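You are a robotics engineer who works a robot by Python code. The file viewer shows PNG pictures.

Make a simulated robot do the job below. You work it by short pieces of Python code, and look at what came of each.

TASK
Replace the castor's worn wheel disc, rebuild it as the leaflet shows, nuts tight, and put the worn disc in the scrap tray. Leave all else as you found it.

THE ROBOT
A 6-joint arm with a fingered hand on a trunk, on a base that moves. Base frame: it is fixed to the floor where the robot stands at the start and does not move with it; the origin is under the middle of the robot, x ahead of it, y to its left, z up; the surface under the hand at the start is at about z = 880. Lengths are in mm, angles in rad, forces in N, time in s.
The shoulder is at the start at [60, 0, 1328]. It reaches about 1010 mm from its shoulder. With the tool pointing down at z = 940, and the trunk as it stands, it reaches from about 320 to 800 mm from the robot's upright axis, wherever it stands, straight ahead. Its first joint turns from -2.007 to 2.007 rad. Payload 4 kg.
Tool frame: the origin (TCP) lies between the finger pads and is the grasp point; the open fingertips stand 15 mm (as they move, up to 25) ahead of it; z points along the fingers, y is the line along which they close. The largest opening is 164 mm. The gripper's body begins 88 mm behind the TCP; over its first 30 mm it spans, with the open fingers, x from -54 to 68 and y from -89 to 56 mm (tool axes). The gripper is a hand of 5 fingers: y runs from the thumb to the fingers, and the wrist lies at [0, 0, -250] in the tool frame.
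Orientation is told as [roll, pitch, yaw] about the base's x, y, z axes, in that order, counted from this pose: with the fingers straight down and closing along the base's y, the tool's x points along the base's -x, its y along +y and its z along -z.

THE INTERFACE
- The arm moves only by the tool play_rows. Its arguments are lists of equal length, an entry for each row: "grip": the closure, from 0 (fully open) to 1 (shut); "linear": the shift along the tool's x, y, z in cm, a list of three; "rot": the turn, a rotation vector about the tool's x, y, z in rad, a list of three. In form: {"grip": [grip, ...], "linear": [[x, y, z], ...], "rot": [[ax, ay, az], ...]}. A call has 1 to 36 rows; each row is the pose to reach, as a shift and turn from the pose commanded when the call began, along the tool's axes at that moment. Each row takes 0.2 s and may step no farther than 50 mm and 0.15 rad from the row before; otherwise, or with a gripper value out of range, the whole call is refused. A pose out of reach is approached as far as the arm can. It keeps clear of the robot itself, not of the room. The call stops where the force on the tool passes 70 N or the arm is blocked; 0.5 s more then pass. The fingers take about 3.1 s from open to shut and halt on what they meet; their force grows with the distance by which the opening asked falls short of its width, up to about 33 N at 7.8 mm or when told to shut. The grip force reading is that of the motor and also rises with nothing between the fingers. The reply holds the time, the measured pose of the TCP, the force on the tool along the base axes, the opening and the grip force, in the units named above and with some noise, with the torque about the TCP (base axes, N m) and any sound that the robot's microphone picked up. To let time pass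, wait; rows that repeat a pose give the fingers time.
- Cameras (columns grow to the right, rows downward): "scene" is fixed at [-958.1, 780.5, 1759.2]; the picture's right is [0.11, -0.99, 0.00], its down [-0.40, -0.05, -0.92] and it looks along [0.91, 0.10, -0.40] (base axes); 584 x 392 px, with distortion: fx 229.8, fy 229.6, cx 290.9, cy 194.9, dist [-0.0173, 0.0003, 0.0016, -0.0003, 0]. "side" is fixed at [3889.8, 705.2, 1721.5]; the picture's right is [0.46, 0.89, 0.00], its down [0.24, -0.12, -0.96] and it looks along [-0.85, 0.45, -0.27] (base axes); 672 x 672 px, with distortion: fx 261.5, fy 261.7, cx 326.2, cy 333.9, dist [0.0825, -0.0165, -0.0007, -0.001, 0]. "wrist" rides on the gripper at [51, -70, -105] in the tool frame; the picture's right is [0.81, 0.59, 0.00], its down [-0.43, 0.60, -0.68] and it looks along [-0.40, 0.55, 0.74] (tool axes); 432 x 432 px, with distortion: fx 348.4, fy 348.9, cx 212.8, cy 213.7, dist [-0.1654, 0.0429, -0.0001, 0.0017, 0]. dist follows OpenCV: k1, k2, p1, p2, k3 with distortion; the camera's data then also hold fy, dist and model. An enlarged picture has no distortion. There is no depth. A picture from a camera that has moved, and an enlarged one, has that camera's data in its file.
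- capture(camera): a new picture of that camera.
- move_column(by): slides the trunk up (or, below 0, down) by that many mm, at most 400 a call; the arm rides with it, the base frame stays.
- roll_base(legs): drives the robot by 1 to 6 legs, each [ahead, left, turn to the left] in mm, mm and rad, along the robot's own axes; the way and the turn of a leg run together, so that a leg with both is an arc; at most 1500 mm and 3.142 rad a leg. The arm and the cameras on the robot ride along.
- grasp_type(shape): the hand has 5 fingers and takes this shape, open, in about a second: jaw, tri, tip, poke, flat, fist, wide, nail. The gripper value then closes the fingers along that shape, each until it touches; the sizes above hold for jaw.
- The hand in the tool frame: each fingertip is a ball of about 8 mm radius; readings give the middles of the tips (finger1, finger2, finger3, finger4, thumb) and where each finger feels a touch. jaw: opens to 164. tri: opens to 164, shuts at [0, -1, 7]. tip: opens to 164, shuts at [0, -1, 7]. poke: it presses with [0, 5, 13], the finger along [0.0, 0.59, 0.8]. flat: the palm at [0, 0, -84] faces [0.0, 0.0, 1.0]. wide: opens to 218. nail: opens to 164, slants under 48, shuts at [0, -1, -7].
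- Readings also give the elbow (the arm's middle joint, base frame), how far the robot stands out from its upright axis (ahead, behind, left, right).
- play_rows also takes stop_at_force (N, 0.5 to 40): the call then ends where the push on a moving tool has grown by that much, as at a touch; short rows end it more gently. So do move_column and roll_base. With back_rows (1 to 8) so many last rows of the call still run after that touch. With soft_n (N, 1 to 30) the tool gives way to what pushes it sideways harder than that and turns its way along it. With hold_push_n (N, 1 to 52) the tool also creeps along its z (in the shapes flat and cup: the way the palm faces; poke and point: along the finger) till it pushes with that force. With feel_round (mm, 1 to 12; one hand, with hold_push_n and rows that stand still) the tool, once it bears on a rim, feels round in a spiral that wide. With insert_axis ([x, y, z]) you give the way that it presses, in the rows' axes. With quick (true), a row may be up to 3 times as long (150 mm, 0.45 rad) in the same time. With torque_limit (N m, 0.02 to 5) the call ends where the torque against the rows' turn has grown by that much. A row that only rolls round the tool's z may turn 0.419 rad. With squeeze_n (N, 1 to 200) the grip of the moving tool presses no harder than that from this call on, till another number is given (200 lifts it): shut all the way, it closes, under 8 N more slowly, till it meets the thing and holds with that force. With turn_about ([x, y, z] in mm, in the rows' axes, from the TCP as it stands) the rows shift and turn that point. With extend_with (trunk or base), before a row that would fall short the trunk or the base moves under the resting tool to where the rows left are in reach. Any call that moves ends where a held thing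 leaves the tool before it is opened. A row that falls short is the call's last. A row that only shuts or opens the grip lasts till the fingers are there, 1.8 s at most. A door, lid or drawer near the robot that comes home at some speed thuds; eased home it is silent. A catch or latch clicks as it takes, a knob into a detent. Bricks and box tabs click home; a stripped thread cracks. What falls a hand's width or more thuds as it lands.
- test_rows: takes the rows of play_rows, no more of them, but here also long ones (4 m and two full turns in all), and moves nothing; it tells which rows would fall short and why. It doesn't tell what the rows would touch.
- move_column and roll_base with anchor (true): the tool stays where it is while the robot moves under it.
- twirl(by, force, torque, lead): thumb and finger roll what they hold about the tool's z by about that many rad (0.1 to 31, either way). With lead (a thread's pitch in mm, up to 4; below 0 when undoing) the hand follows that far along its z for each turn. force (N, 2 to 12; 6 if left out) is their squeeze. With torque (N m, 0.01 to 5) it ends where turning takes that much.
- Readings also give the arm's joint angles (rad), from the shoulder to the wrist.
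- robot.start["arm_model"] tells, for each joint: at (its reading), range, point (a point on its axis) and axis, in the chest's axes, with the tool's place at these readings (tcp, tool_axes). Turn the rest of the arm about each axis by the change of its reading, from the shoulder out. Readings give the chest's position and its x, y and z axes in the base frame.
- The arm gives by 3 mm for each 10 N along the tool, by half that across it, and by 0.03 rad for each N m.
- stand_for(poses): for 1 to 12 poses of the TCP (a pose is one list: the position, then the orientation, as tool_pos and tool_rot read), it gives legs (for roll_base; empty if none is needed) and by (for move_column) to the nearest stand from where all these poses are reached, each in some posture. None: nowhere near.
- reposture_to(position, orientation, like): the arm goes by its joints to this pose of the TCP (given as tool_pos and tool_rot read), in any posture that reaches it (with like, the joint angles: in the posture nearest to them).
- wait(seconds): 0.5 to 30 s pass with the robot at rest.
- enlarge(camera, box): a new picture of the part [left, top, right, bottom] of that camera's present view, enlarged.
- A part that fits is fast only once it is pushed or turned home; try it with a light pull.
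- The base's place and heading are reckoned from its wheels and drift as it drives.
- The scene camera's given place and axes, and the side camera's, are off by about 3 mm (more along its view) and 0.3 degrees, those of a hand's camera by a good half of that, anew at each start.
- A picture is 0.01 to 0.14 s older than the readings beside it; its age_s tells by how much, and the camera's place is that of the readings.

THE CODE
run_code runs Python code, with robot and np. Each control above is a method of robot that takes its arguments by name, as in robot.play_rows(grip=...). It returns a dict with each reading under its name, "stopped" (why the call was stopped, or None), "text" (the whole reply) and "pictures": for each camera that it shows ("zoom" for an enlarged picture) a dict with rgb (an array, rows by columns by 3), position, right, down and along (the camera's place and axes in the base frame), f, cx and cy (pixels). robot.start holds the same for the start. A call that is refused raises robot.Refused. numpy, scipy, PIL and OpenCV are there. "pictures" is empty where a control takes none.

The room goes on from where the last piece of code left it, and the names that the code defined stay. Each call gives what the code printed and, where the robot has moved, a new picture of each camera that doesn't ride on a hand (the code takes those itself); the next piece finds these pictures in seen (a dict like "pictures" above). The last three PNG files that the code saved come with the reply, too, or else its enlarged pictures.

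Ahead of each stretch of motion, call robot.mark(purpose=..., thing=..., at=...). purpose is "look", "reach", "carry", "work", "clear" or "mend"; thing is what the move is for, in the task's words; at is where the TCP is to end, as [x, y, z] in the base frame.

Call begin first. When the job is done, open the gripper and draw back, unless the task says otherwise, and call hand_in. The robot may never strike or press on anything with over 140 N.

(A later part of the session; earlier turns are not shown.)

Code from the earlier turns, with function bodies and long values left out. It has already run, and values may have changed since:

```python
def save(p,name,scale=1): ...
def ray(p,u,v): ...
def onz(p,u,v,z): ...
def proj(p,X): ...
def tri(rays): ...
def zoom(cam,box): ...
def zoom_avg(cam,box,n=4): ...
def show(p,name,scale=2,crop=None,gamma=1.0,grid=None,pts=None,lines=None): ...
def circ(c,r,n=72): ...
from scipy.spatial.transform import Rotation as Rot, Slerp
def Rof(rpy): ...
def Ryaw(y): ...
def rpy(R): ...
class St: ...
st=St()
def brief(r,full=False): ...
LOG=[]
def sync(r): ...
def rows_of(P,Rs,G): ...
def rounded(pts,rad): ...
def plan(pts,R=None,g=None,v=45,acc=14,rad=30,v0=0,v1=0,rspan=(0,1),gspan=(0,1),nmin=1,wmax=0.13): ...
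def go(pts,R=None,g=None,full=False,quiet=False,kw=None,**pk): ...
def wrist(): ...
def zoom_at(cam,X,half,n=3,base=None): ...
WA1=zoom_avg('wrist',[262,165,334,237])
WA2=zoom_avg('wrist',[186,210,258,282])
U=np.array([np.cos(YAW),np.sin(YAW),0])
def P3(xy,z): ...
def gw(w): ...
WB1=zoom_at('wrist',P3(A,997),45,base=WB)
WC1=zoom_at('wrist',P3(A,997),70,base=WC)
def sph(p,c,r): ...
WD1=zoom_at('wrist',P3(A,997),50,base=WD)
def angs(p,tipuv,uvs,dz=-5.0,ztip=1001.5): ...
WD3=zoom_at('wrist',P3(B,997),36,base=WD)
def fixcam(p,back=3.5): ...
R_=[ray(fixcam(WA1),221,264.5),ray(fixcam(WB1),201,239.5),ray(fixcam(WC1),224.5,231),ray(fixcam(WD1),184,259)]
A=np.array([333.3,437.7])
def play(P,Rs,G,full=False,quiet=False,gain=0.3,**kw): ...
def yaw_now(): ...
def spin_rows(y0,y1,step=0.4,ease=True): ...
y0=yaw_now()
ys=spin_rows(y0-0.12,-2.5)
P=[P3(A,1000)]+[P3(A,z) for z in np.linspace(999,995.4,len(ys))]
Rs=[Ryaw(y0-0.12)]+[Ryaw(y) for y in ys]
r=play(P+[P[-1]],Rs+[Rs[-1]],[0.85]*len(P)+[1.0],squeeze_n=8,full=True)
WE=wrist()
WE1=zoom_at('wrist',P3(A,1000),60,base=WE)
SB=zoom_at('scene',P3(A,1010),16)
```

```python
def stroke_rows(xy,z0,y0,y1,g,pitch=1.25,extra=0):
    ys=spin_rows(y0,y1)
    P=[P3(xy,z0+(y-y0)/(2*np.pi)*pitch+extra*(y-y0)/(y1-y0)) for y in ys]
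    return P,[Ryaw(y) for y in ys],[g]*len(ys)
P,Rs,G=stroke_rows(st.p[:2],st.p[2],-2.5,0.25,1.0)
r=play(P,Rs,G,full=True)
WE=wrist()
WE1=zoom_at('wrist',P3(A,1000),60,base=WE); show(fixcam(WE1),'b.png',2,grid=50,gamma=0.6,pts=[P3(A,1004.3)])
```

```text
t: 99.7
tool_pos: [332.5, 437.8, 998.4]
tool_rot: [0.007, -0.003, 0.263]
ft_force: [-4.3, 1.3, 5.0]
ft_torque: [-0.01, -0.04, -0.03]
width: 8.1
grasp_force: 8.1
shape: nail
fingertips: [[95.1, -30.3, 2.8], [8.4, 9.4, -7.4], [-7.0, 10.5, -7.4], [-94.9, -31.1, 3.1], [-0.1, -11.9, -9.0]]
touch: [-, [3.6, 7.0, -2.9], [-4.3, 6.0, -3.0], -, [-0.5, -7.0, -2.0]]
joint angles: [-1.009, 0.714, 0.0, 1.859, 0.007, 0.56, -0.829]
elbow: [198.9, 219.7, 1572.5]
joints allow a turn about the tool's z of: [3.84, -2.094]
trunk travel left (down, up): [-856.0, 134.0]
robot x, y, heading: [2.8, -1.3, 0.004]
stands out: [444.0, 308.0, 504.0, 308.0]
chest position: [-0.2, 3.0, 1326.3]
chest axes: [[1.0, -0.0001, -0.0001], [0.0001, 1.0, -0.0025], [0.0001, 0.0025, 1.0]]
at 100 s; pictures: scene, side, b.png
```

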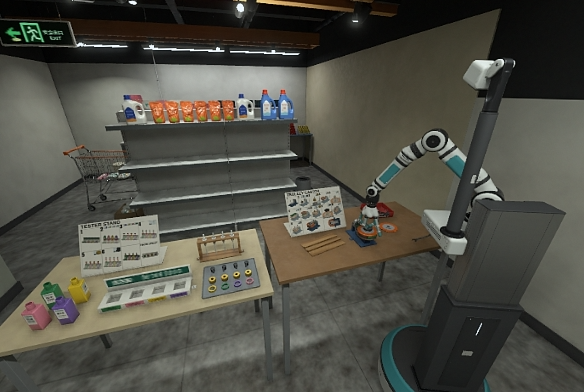

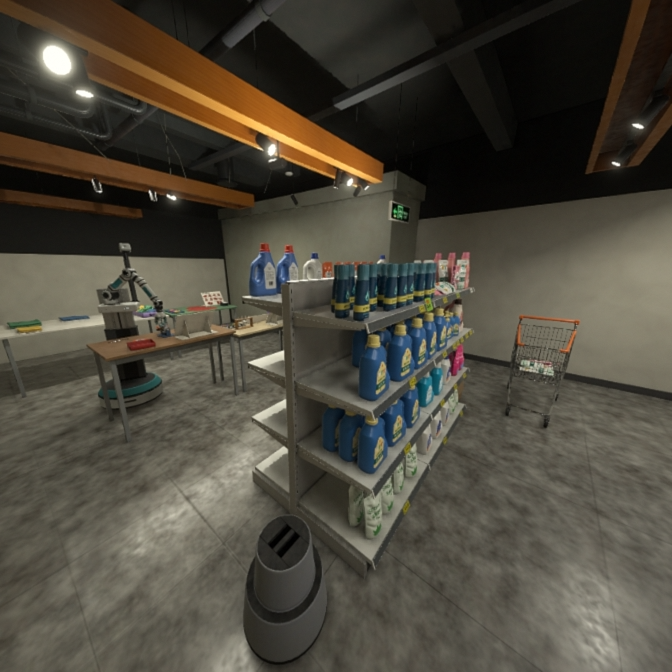

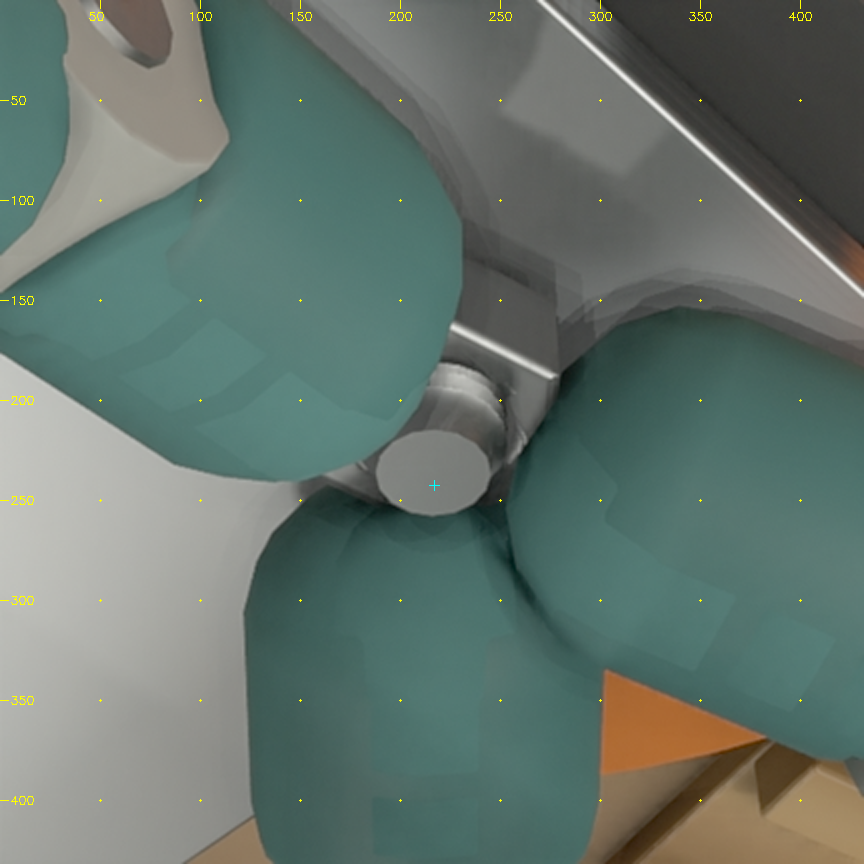

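```python
A=np.array([332.8,437.8])
def cycle(xy,z,ya,yb,gopen=0.86,gshut=0.945,pitch=1.25,extra=0,full=False,**kw):
    y=yaw_now(); P=[st.p.copy()];Rs=[st.R];G=[gopen]
    ys=spin_rows(y,ya); q0=st.p.copy()
    for i,yy in enumerate(ys):
        t=(i+1)/len(ys); P.append(q0+(P3(xy,z)-q0)*t); Rs.append(Ryaw(yy)); G.append(gopen)
    P.append(P[-1]);Rs.append(Rs[-1]);G.append(gshut)
    p,r_,g=stroke_rows(xy,z,ya,yb,gshut,pitch,extra)
    r=play(P+p,Rs+r_,G+g,full=full,**kw)
    if not full: print('   ',r['fingertips'],r.get('touch'))
    return r
r=cycle(A,995.4,-2.5,0.25,full=True)
WE=wrist()
WE1=zoom_at('wrist',P3(A,1000),60,base=WE); show(fixcam(WE1),'b.png',2,grid=50,gamma=0.6,pts=[P3(A,1004.3)])
```

```text
t: 106.2
tool_pos: [331.1, 437.5, 998.2]
tool_rot: [0.001, 0.002, 0.256]
ft_force: [-4.0, 0.0, 3.6]
ft_torque: [0.02, -0.02, -0.04]
width: 11.8
grasp_force: 8.0
shape: nail
fingertips: [[88.5, -28.3, 5.4], [8.0, 9.5, -8.7], [-6.9, 11.2, -8.6], [-88.9, -29.2, 5.0], [-0.1, -11.9, -9.0]]
touch: [-, [2.9, 6.0, -2.6], [-3.3, 5.9, -4.3], -, [-2.2, -7.2, -4.0]]
joint angles: [-1.011, 0.717, 0.0, 1.852, 0.005, 0.571, -0.82]
elbow: [199.0, 218.8, 1567.1]
joints allow a turn about the tool's z of: [3.84, -2.094]
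trunk travel left (down, up): [-856.0, 134.0]
robot x, y, heading: [2.8, -1.3, 0.004]
stands out: [436.0, 308.0, 506.0, 308.0]
chest position: [-0.3, 3.0, 1326.3]
chest axes: [[1.0, 0.0001, -0.0001], [-0.0001, 1.0, -0.0025], [0.0001, 0.0025, 1.0]]
at 106 s; pictures: scene, side, b.png
```

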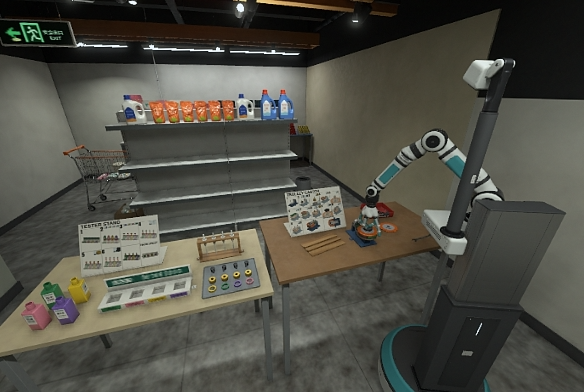

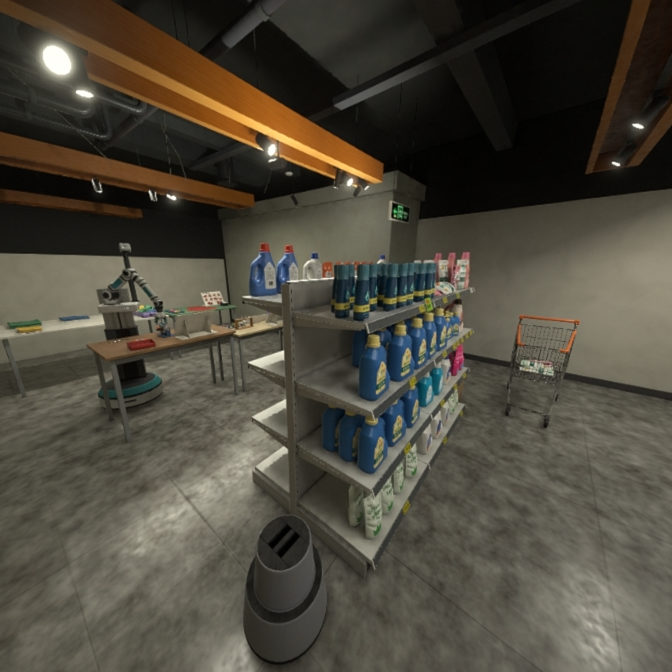

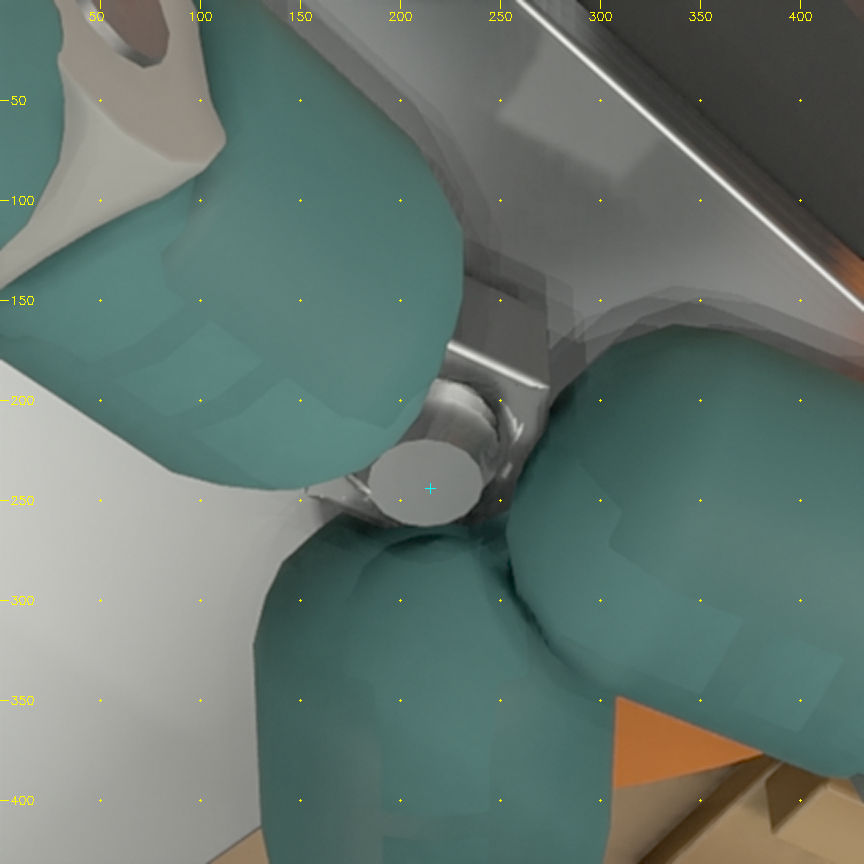

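```python
def rows_of(P,Rs,G):
    lin=[(st.R.T@(np.array(p)-st.p)/10).round(4).tolist() for p in P]
    rot=[];prev=np.zeros(3)
    for R in Rs:
        v=Rot.from_matrix(st.R.T@R).as_rotvec(); a=np.linalg.norm(v)
        if a>1e-6:
            v=min([v/a*(a+2*np.pi*k) for k in (-1,0,1)],key=lambda c:np.linalg.norm(c-prev))
        rot.append(v.round(5).tolist()); prev=v
    return dict(grip=[float(np.clip(g,0,1)) for g in G],linear=lin,rot=rot)
def yaw_now():
    y=rpy(st.R)[2]; j=st.last['joint angles']; ya=-(j[0]+j[6])-np.pi/2
    return y+2*np.pi*round((ya-y)/(2*np.pi))
A=np.array([332.6,437.8])
robot.mark(purpose='reach',thing='front nut',at=[332.6,437.8,1009.6])
r=play([st.p.copy(),P3(A,1001),P3(A,1014),P3(A,1025),P3(A,1028)],[st.R]*5,[0.85,0.82,0.76,0.7,0.64])
r=robot.grasp_type(shape='jaw'); st.last=r; st.g=0; brief(r,True)
y=yaw_now(); ys=spin_rows(y,-3.4,step=0.28); n=len(ys); print(n)
r=play([st.p.copy()]*n,[Ryaw(v) for v in ys],list(np.minimum(np.arange(1,n+1)*0.065,0.84)),full=True)
WE=wrist(); show(fixcam(WE),'a.png',2,grid=50,gamma=0.6,pts=[P3(A,1004.3)])
SB=zoom_at('scene',P3(A,1010),16); show(SB,'b.png',2,grid=50,gamma=0.7)
```

```text
t 109.3 pos [333.9, 438.7, 1030.3] rot [0.006, 0.004, 0.252] F [0.5, 0.2, -0.3] T [0.03, 0.02, 0.02] w 52.8 gf 0.0 stop None
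t: 110.3
tool_pos: [333.9, 438.6, 1030.2]
tool_rot: [0.006, 0.004, 0.252]
ft_force: [0.8, -0.6, -0.8]
ft_torque: [-0.05, -0.01, 0.0]
width: 159.0
grasp_force: 0.1
shape: jaw
fingertips: [[85.2, -27.8, 5.2], [51.6, 72.0, 7.2], [-52.6, 72.3, 8.3], [-86.7, -28.2, 6.3], [0.3, -88.9, 7.5]]
joint angles: [-1.009, 0.651, 0.0, 1.864, 0.012, 0.623, -0.824]
elbow: [189.2, 205.1, 1585.5]
trunk travel left (down, up): [-856.0, 134.0]
robot x, y, heading: [2.8, -1.3, 0.004]
stands out: [433.0, 308.0, 533.0, 308.0]
chest position: [0.5, 2.3, 1328.4]
chest axes: [[1.0, 0.0, -0.0008], [0.0, 1.0, -0.0026], [0.0008, 0.0026, 1.0]]
15
t: 113.7
tool_pos: [333.4, 438.3, 1028.1]
tool_rot: [0.001, -0.003, 2.882]
ft_force: [-0.1, 0.3, -0.6]
ft_torque: [-0.01, 0.01, 0.01]
width: 26.9
grasp_force: 0.0
shape: jaw
fingertips: [[17.4, -6.5, 4.8], [9.9, 14.3, 5.3], [-11.0, 14.7, 5.3], [-18.4, -5.3, 4.4], [0.2, -17.6, 4.9]]
joint angles: [-1.011, 0.653, 0.0, 1.864, 0.003, 0.623, 2.838]
elbow: [193.3, 208.7, 1587.9]
joints allow a turn about the tool's z of: [0.175, -5.76]
trunk travel left (down, up): [-856.0, 134.0]
robot x, y, heading: [2.8, -1.3, 0.004]
stands out: [426.0, 308.0, 518.0, 308.0]
chest position: [0.5, 2.3, 1328.4]
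chest axes: [[1.0, 0.0, -0.0008], [0.0, 1.0, -0.0026], [0.0008, 0.0026, 1.0]]
at 114 s; pictures: scene, side, a.png, b.png
```

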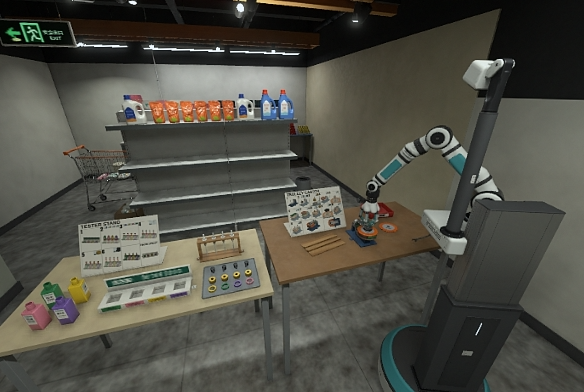

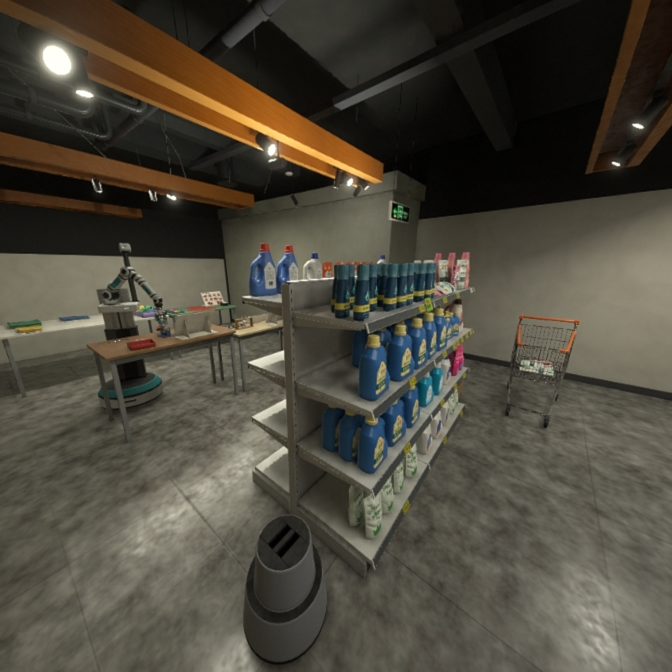

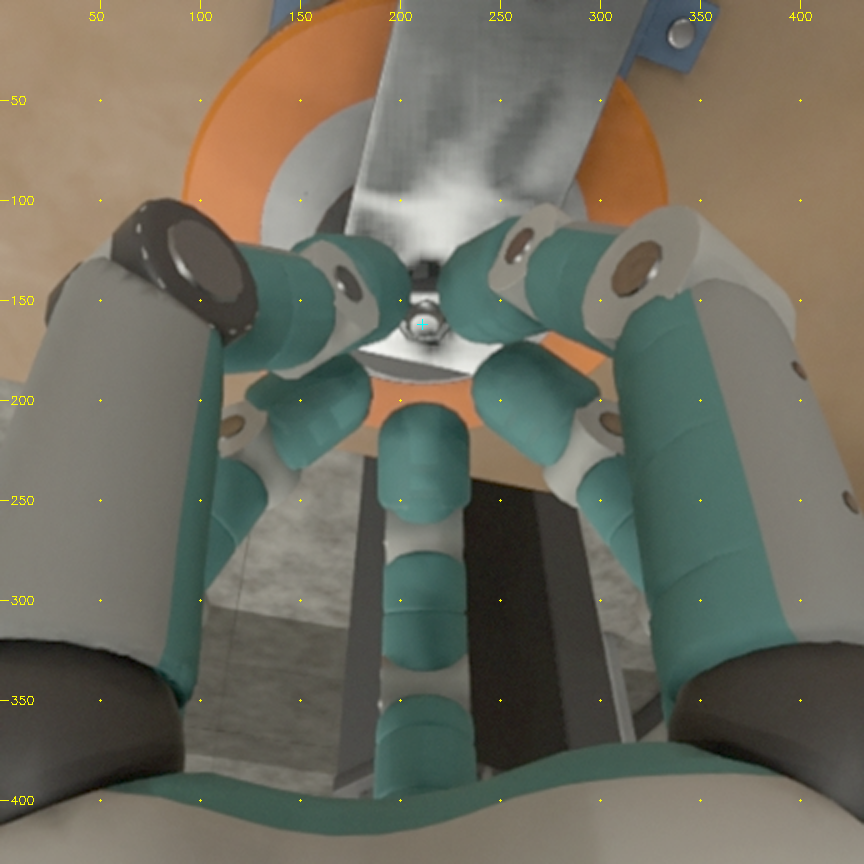

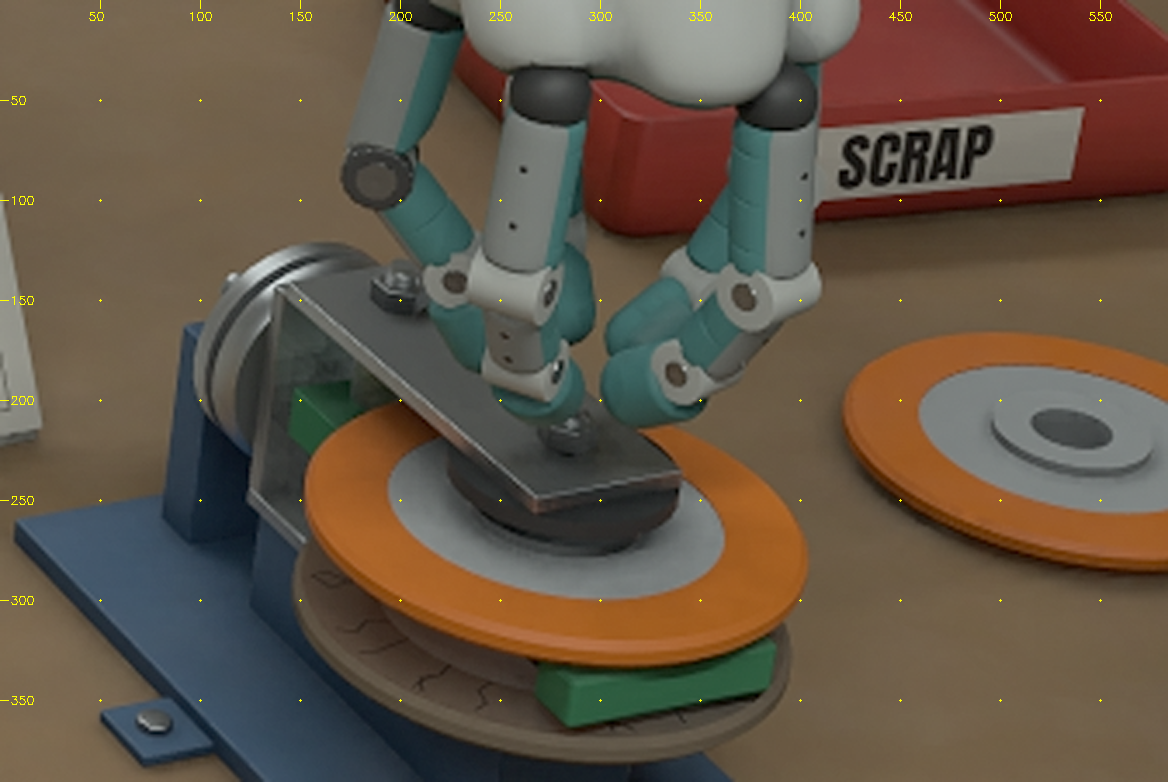

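```python
WE1=zoom_at('wrist',P3(A,1002),36,base=WE); show(fixcam(WE1),'a.png',2,grid=50,gamma=0.6,pts=[P3(A,1004.3)]); WF1=WE1
A=np.array([332.8,437.7])
r=go([P3(A,1008.6)],Ryaw(-3.4),g=0.82,acc=5)
robot.mark(purpose='work',thing='front nut',at=[332.8,437.7,1014])
r=play([st.p.copy()],[st.R],[1.0],squeeze_n=6,full=True)
WE=wrist()
WE1=zoom_at('wrist',P3(A,1000),60,base=WE); show(fixcam(WE1),'b.png',2,grid=50,gamma=0.6,pts=[P3(A,1004.3)])
```

```text
t 115.0 pos [333.0, 437.4, 1011.8] rot [-0.002, 0.0, 2.886] F [0.8, 0.5, 3.7] T [0.01, -0.01, -0.01] w 29.8 gf 0.1 stop None
t: 115.7
tool_pos: [332.6, 437.7, 1011.7]
tool_rot: [-0.002, 0.0, 2.886]
ft_force: [0.2, 0.9, 4.5]
mean force: [0.18, 0.02, 5.24]
ft_torque: [-0.04, 0.0, -0.01]
width: 18.9
grasp_force: 0.1
shape: jaw
fingertips: [[16.3, -5.1, 6.7], [10.1, 14.3, 5.7], [-10.6, 14.0, 5.5], [-15.6, -4.4, 5.8], [-0.3, -15.8, 6.1]]
touch: [[14.5, -4.2, 15.5], [10.4, 12.8, 15.0], [-9.5, 14.5, 15.5], [-14.2, -3.9, 14.6], [0.3, -16.5, 15.8]]
joint angles: [-1.011, 0.689, 0.0, 1.861, 0.003, 0.588, 2.834]
elbow: [194.5, 216.0, 1576.9]
joints allow a turn about the tool's z of: [0.175, -5.76]
trunk travel left (down, up): [-856.0, 134.0]
robot x, y, heading: [2.8, -1.3, 0.004]
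stands out: [425.0, 308.0, 517.0, 308.0]
chest position: [0.2, 1.9, 1328.5]
chest axes: [[1.0, 0.0, -0.0005], [0.0, 1.0, -0.0024], [0.0005, 0.0024, 1.0]]
at 116 s; pictures: scene, side, a.png, b.png
```

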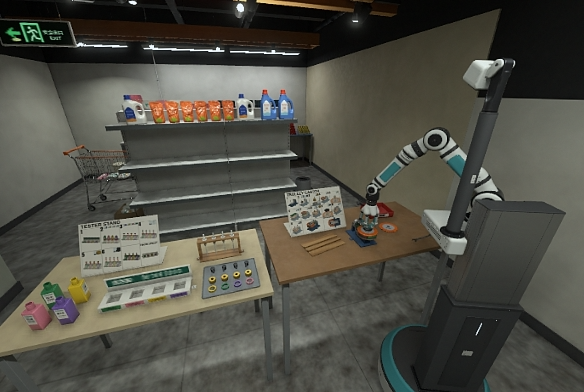

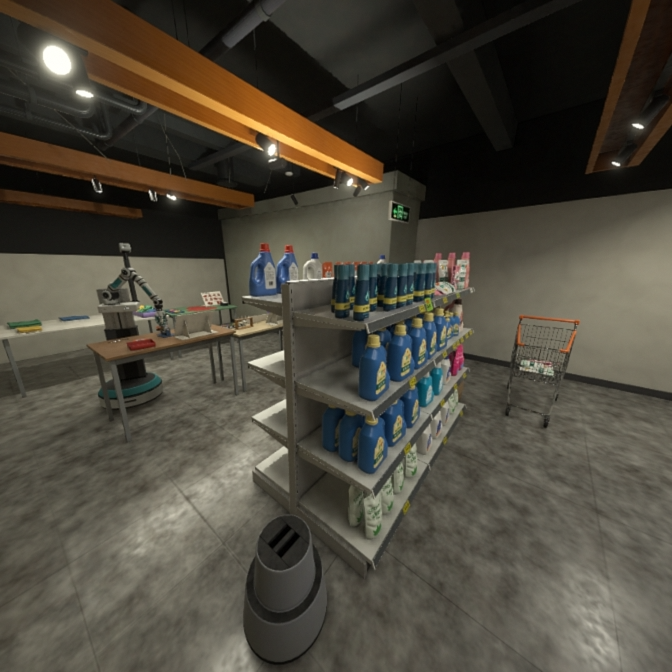

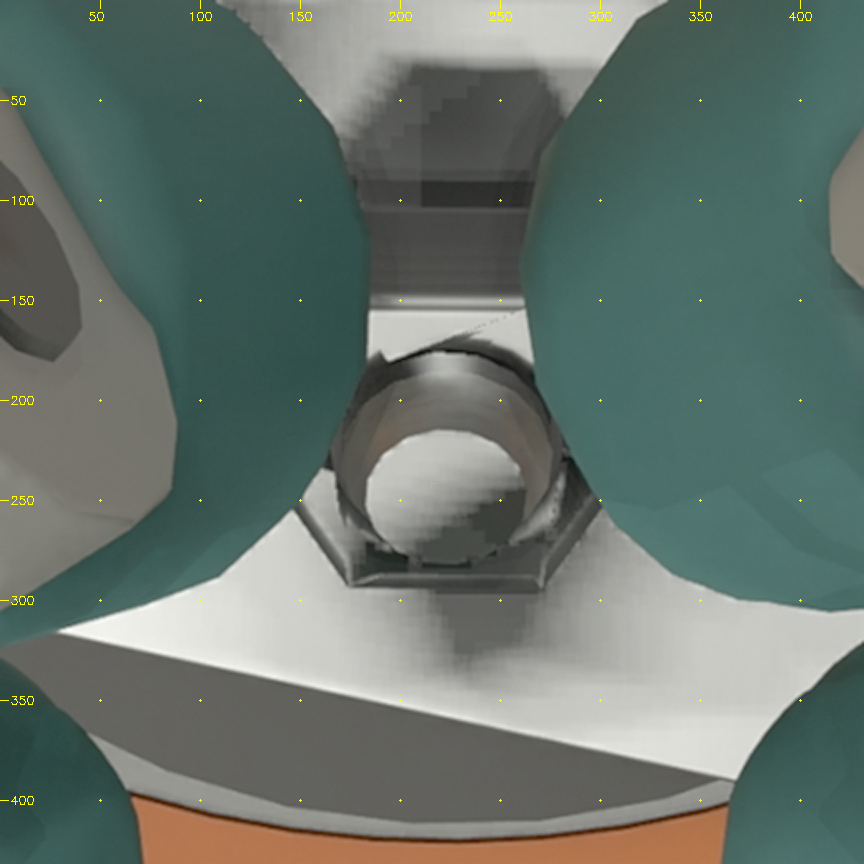

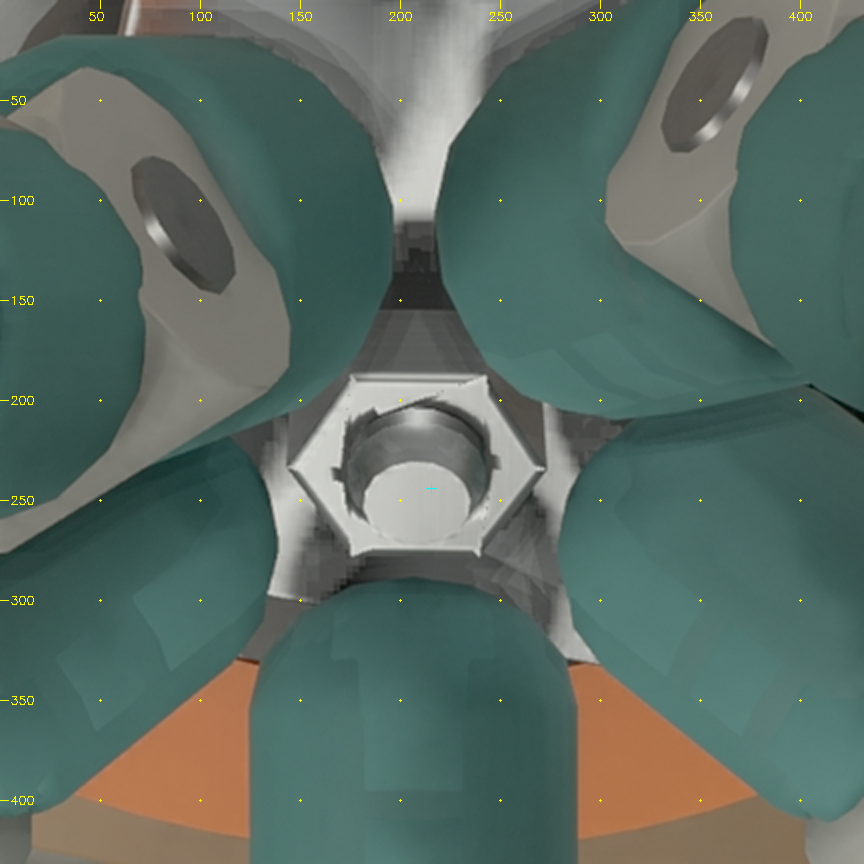

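```python
r=play([P3(A,1010.7)]*3,[st.R]*3,[1.0]*3,squeeze_n=8,full=True)
WE=wrist()
WE1=zoom_at('wrist',P3(A,1000),60,base=WE); show(fixcam(WE1),'b.png',2,grid=50,gamma=0.6,pts=[P3(A,1004.3)])
```

```text
t: 116.8
tool_pos: [332.1, 436.1, 1010.6]
tool_rot: [0.0, 0.0, 2.886]
ft_force: [-0.7, 1.4, 4.5]
mean force: [-0.62, 0.99, 2.56]
ft_torque: [-0.01, -0.03, 0.01]
width: 10.0
grasp_force: 7.5
shape: jaw
fingertips: [[11.9, -3.7, 5.3], [6.3, 9.6, 5.2], [-6.8, 9.6, 6.5], [-12.3, -2.8, 6.2], [0.3, -12.7, 7.2]]
touch: [[6.9, -1.7, 8.2], [3.5, 6.1, 7.7], [-3.3, 5.4, 6.5], [-7.2, -1.8, 7.8], [0.1, -7.3, 7.3]]
joint angles: [-1.011, 0.686, 0.0, 1.862, 0.003, 0.59, 2.834]
elbow: [197.2, 215.7, 1572.9]
joints allow a turn about the tool's z of: [0.175, -5.76]
trunk travel left (down, up): [-856.0, 134.0]
robot x, y, heading: [2.8, -1.3, 0.004]
stands out: [425.0, 308.0, 517.0, 308.0]
chest position: [0.3, 2.3, 1328.4]
chest axes: [[1.0, 0.0, -0.0006], [0.0, 1.0, -0.0027], [0.0006, 0.0027, 1.0]]
at 117 s; pictures: scene, side, b.png
```

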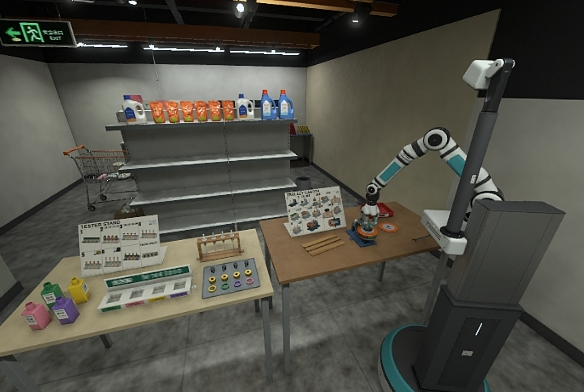

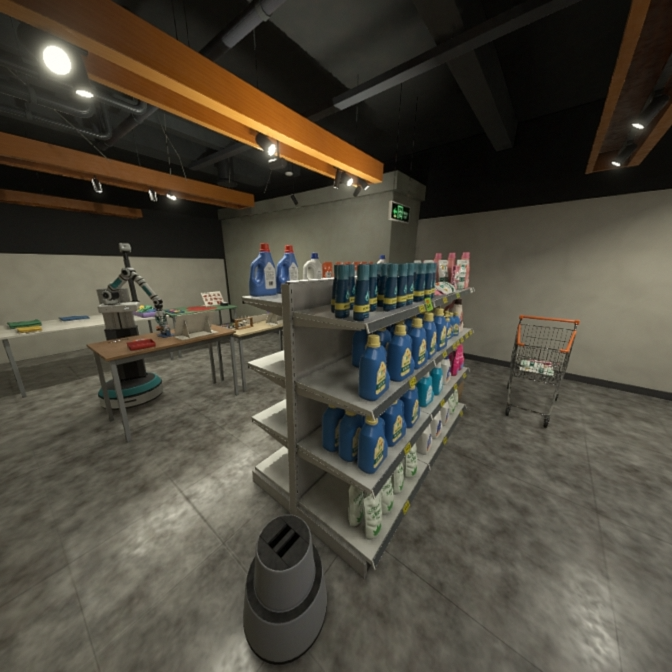

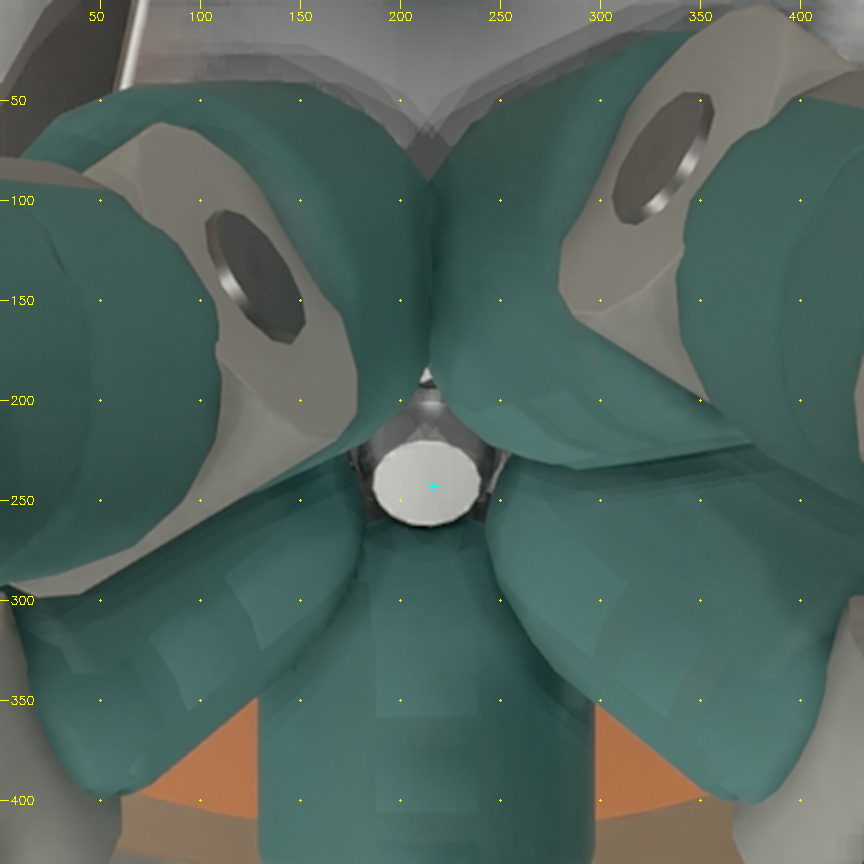

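```python
def touch(r):
    t=r.get('touch'); 
    if t is None: return None
    return t
P,Rs,G=stroke_rows(A,1010.7,-3.4,2.25,1.0)
r=play(P,Rs,G); print(r.get('touch'))
def cyc(xy,z,ya=-3.4,yb=2.25,gopen=0.8,pitch=1.25,extra=0,**kw):
    y=yaw_now(); P=[st.p.copy()];Rs=[st.R];G=[gopen]
    ys=spin_rows(y,ya,0.41); q0=st.p.copy()
    for i,yy in enumerate(ys):
        t=(i+1)/len(ys); P.append(q0+(P3(xy,z)-q0)*t); Rs.append(Ryaw(yy)); G.append(gopen)
    P.append(P[-1]);Rs.append(Rs[-1]);G.append(1.0)
    r=play(P,Rs,G,gain=0,quiet=True); print('  grip:',r['tool_pos'],r['ft_force'],r['width'],r['grasp_force'],r['stopped'])
    p,r_,g=stroke_rows(xy,z,ya,yb,1.0,pitch,extra)
    r=play(p,r_,g,gain=0,**kw); print('   ',r.get('touch'))
    return r
y=yaw_now(); print(y)
r=play([st.p.copy()],[st.R],[0.8],gain=0)
WE=wrist()
WE1=zoom_at('wrist',P3(A,1000),60,base=WE); show(fixcam(WE1),'b.png',2,grid=50,gamma=0.6,pts=[P3(A,1004.3)])
```

```text
t 120.4 pos [332.9, 437.3, 1015.9] rot [0.002, 0.0, 2.253] F [-2.6, 1.2, 7.8] T [0.07, 0.05, -0.03] w 9.3 gf 7.9 stop None
[[7.8, -2.0, 11.8], [4.3, 6.9, 10.4], [-3.4, 6.2, 9.5], None, None]
2.2500000000000004
t 122.2 pos [332.9, 437.3, 1016.1] rot [0.002, 0.002, 2.253] F [0.7, -0.3, 0.7] T [0.04, 0.01, 0.02] w 33.7 gf 0.1 stop None
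at 122 s; pictures: scene, side, b.png
```

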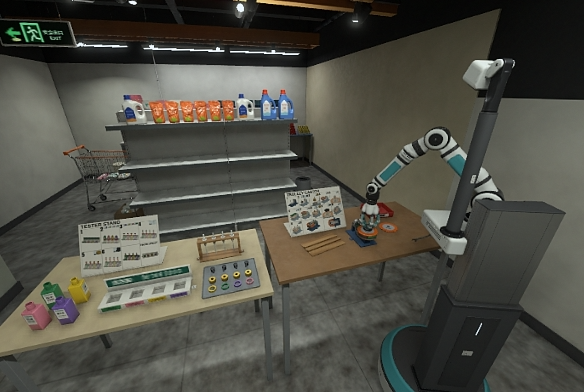

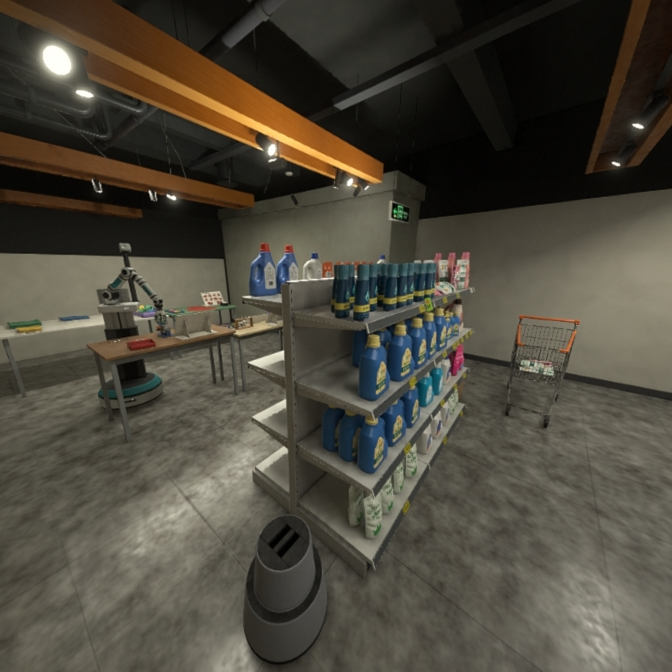

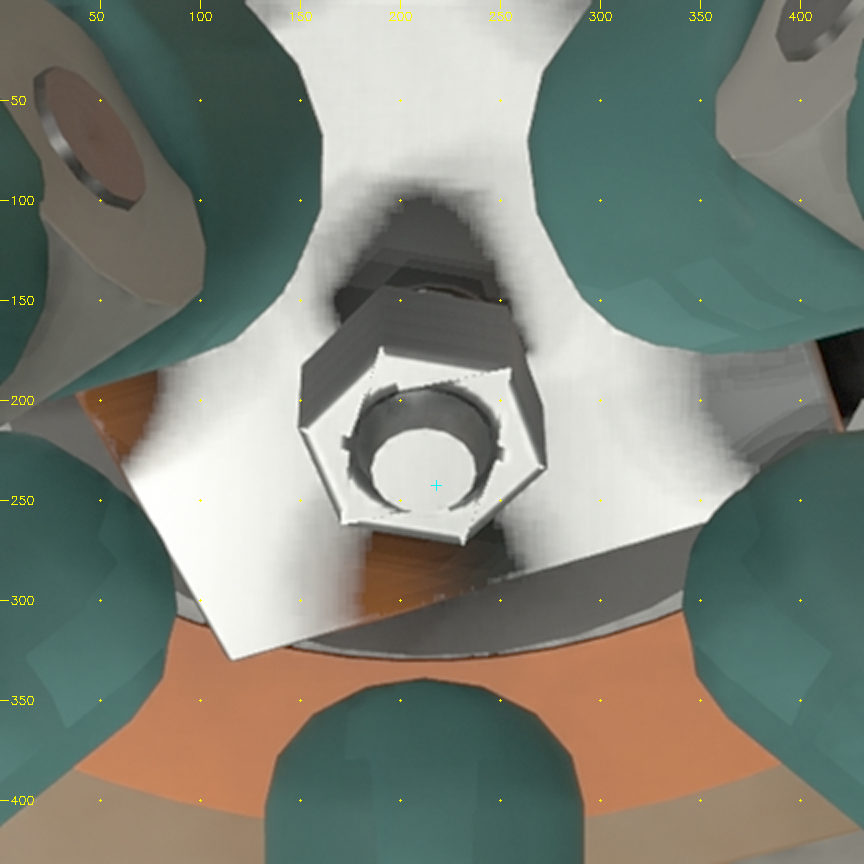

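```python
print(WE['position'],WE1['f'],WE1['cx'],WE1['cy'], st.p)
print(onz(fixcam(WE1),211.5,234,1004.3), onz(fixcam(WF1),222.5,248,1004.3), WF1['position'])
for t in LOG[-6:]: print([l for l in t.split('\n') if l.startswith(('tool_pos','joint angles','elbow','chest pos'))])
am=robot.start['arm_model']
def fk(r):
    q=np.array(r['joint angles'])-np.array(am['at']); R=np.eye(3); p=np.zeros(3)
    for i in range(7):
        ax=np.array(am['axis'][i]); 
        if np.linalg.norm(ax)<0.5: continue
        Ri=Rot.from_rotvec(ax/np.linalg.norm(ax)*q[i]).as_matrix(); pt=np.array(am['point'][i])
        p=p+R@(pt-Ri@pt); R=R@Ri
    C=np.array(r['chest axes']).T
    return np.array(r['chest position'])+C@(p+R@np.array(am['tcp']))
def parse(t):
    d={}
    for l in t.split('\n'):
        if ': ' in l:
            k,v=l.split(': ',1)
            try: d[k]=eval(v.replace('-,','None,').replace('-]','None]'))
            except: pass
    return d
for t in LOG:
    d=parse(t); print(d['t'],d['tool_pos'],(fk(d)).round(1),d['ft_force'])
```

```text
[ 419.6  442.7 1119.9] 1231.0 215.6 362.7 [ 332.8         437.7        1011.82403179]
[ 334.00933048  438.50215508 1004.3       ] [ 332.47613523  436.96853456 1004.3       ] [ 401.2  492.1 1133.5]
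['tool_pos: [333.4, 438.3, 1028.1]', 'joint angles: [-1.011, 0.653, 0.0, 1.864, 0.003, 0.623, 2.838]', 'elbow: [193.3, 208.7, 1587.9]', 'chest position: [0.5, 2.3, 1328.4]']
['tool_pos: [333.0, 437.4, 1011.8]', 'joint angles: [-1.011, 0.689, 0.0, 1.861, 0.003, 0.588, 2.834]', 'elbow: [194.5, 216.0, 1576.9]', 'chest position: [0.4, 1.9, 1328.5]']
['tool_pos: [332.6, 437.7, 1011.7]', 'joint angles: [-1.011, 0.689, 0.0, 1.861, 0.003, 0.588, 2.834]', 'elbow: [194.5, 216.0, 1576.9]', 'chest position: [0.2, 1.9, 1328.5]']
['tool_pos: [332.1, 436.1, 1010.6]', 'joint angles: [-1.011, 0.686, 0.0, 1.862, 0.003, 0.59, 2.834]', 'elbow: [197.2, 215.7, 1572.9]', 'chest position: [0.3, 2.3, 1328.4]']
['tool_pos: [332.9, 437.3, 1015.9]', 'joint angles: [-1.011, 0.679, 0.0, 1.861, 0.002, 0.602, -2.815]', 'elbow: [194.7, 212.8, 1575.7]', 'chest position: [-0.4, 2.6, 1328.2]']
['tool_pos: [332.9, 437.3, 1016.1]', 'joint angles: [-1.012, 0.677, 0.0, 1.862, 0.0, 0.602, -2.812]', 'elbow: [191.5, 213.0, 1577.7]', 'chest position: [0.3, 2.9, 1327.8]']
4.5 [365.3, 330.8, 1096.4] [ 364.7  330.  1097.1] [-0.3, 1.0, -0.1]
7.0 [332.7, 440.6, 1026.2] [ 331.5  439.6 1028.7] [0.0, -0.2, -0.4]
8.1 [331.5, 440.2, 1000.1] [ 330.9  438.7 1001.4] [0.3, -0.5, 0.2]
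9.5 [333.0, 439.9, 994.4] [331.5 439.6 996. ] [0.3, -0.1, 1.3]
45.3 [332.5, 440.8, 1006.6] [ 330.7  439.1 1008.1] [0.1, 0.0, -0.2]
48.2 [333.9, 437.9, 998.4] [332.  436.2 999.6] [0.5, 0.1, 0.3]
49.5 [333.6, 436.5, 996.1] [331.9 437.4 997.1] [-0.4, 0.7, 0.4]
97.6 [334.3, 437.9, 996.3] [332.5 437.  997.8] [-1.3, 0.5, 2.2]
99.7 [332.5, 437.8, 998.4] [331.1 436.  997.6] [-4.3, 1.3, 5.0]
106.2 [331.1, 437.5, 998.2] [330.4 436.7 997.8] [-4.0, 0.0, 3.6]
109.3 [333.9, 438.7, 1030.3] [ 331.7  437.3 1031.4] [0.5, 0.2, -0.3]
113.7 [333.4, 438.3, 1028.1] [ 331.3  436.1 1029.4] [-0.1, 0.3, -0.6]
115.0 [333.0, 437.4, 1011.8] [ 331.   435.2 1012. ] [0.8, 0.5, 3.7]
115.7 [332.6, 437.7, 1011.7] [ 330.8  435.2 1012. ] [0.2, 0.9, 4.5]
116.8 [332.1, 436.1, 1010.6] [ 330.8  435.4 1013. ] [-0.7, 1.4, 4.5]
120.4 [332.9, 437.3, 1015.9] [ 330.2  435.6 1017. ] [-2.6, 1.2, 7.8]
122.2 [332.9, 437.3, 1016.1] [ 330.5  436.  1017. ] [0.7, -0.3, 0.7]
at 122 s; pictures: none, as the robot has not moved
```

```python
def windback(xy,z,ya,gopen=0.8):
    y=yaw_now(); P=[];Rs=[];G=[]
    if st.g>gopen+0.02: P=[st.p.copy()];Rs=[st.R];G=[gopen]
    ys=spin_rows(y,ya,0.41); q0=st.p.copy()
    for i,yy in enumerate(ys):
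        t=(i+1)/len(ys); P.append(q0+(P3(xy,z)-q0)*t); Rs.append(Ryaw(yy)); G.append(gopen)
    r=play(P,Rs,G,gain=0); print('   fk',fk(r).round(1),'cmd',st.p.round(1)); return r
r=windback(A,1010.5,-3.4)
```

```text
t 125.8 pos [334.0, 437.6, 1010.4] rot [0.004, 0.002, 2.881] F [0.7, -0.1, 0.2] T [-0.01, -0.01, -0.01] w 33.4 gf 0.1 stop None
   fk [ 331.5  435.6 1011.6] cmd [ 332.8  437.7 1010.5]
at 126 s; pictures: scene, side
```

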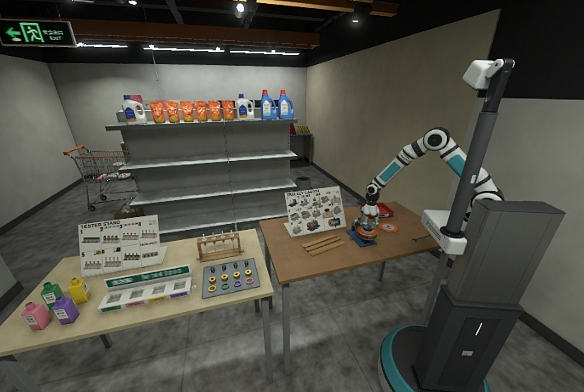

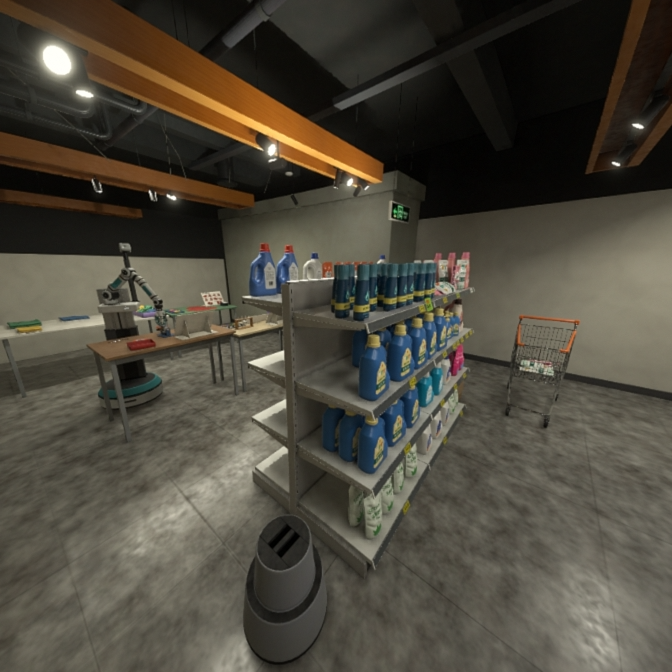

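```python
def turn(xy,z,ya,yb,pitch=1.25,extra=0,**kw):
    p,r_,g=stroke_rows(xy,z,ya,yb,1.0,pitch,extra)
    r=play([st.p.copy()]+p,[st.R]+r_,[1.0]+g,gain=0,**kw); print('   fk',fk(r).round(1),'cmd',st.p.round(1),r.get('touch')); return r
def nutpic(xy,name='b.png',half=60,z=1002):
    W=wrist(); W1=zoom_at('wrist',P3(xy,z),half,base=W); show(fixcam(W1),name,2,grid=50,gamma=0.6,pts=[P3(xy,1004.3)]); return W1
r=turn(A,1010.5,-3.4,2.25,squeeze_n=6)
r=windback(A,1011.0,-3.4)
nutpic(A,'a.png')
r=turn(A,1011.0,-3.4,2.25)
_=nutpic(A,'b.png')
```

```text
t 130.4 pos [333.4, 436.7, 1012.6] rot [-0.003, -0.001, 2.254] F [-1.0, 1.6, -0.3] T [0.01, 0.06, 0.0] w 12.3 gf 6.0 stop None
   fk [ 330.9  436.6 1013.5] cmd [ 332.8  437.7 1011.6] [[6.4, -2.4, 5.8], None, [-4.0, 6.0, 6.3], [-6.9, -2.7, 7.2], [0.4, -7.5, 6.9]]
t 135.2 pos [333.6, 436.4, 1012.6] rot [-0.005, 0.0, 2.88] F [-0.5, 0.0, 0.2] T [-0.02, -0.01, 0.03] w 33.2 gf 0.1 stop None
   fk [ 331.2  436.3 1012.9] cmd [ 332.8  437.7 1011. ]
t 140.2 pos [332.4, 438.0, 1013.2] rot [0.003, -0.004, 2.257] F [0.6, -0.5, -0.2] T [-0.01, 0.01, 0.03] w 8.3 gf 6.1 stop None
   fk [ 331.4  435.7 1014.4] cmd [ 332.8  437.7 1012.1] [[5.6, -0.3, 6.3], [3.1, 6.5, 8.0], [-6.0, 6.1, 7.2], [-7.8, -0.8, 6.9], [-1.1, -6.3, 6.2]]
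at 140 s; pictures: scene, side, a.png, b.png
```

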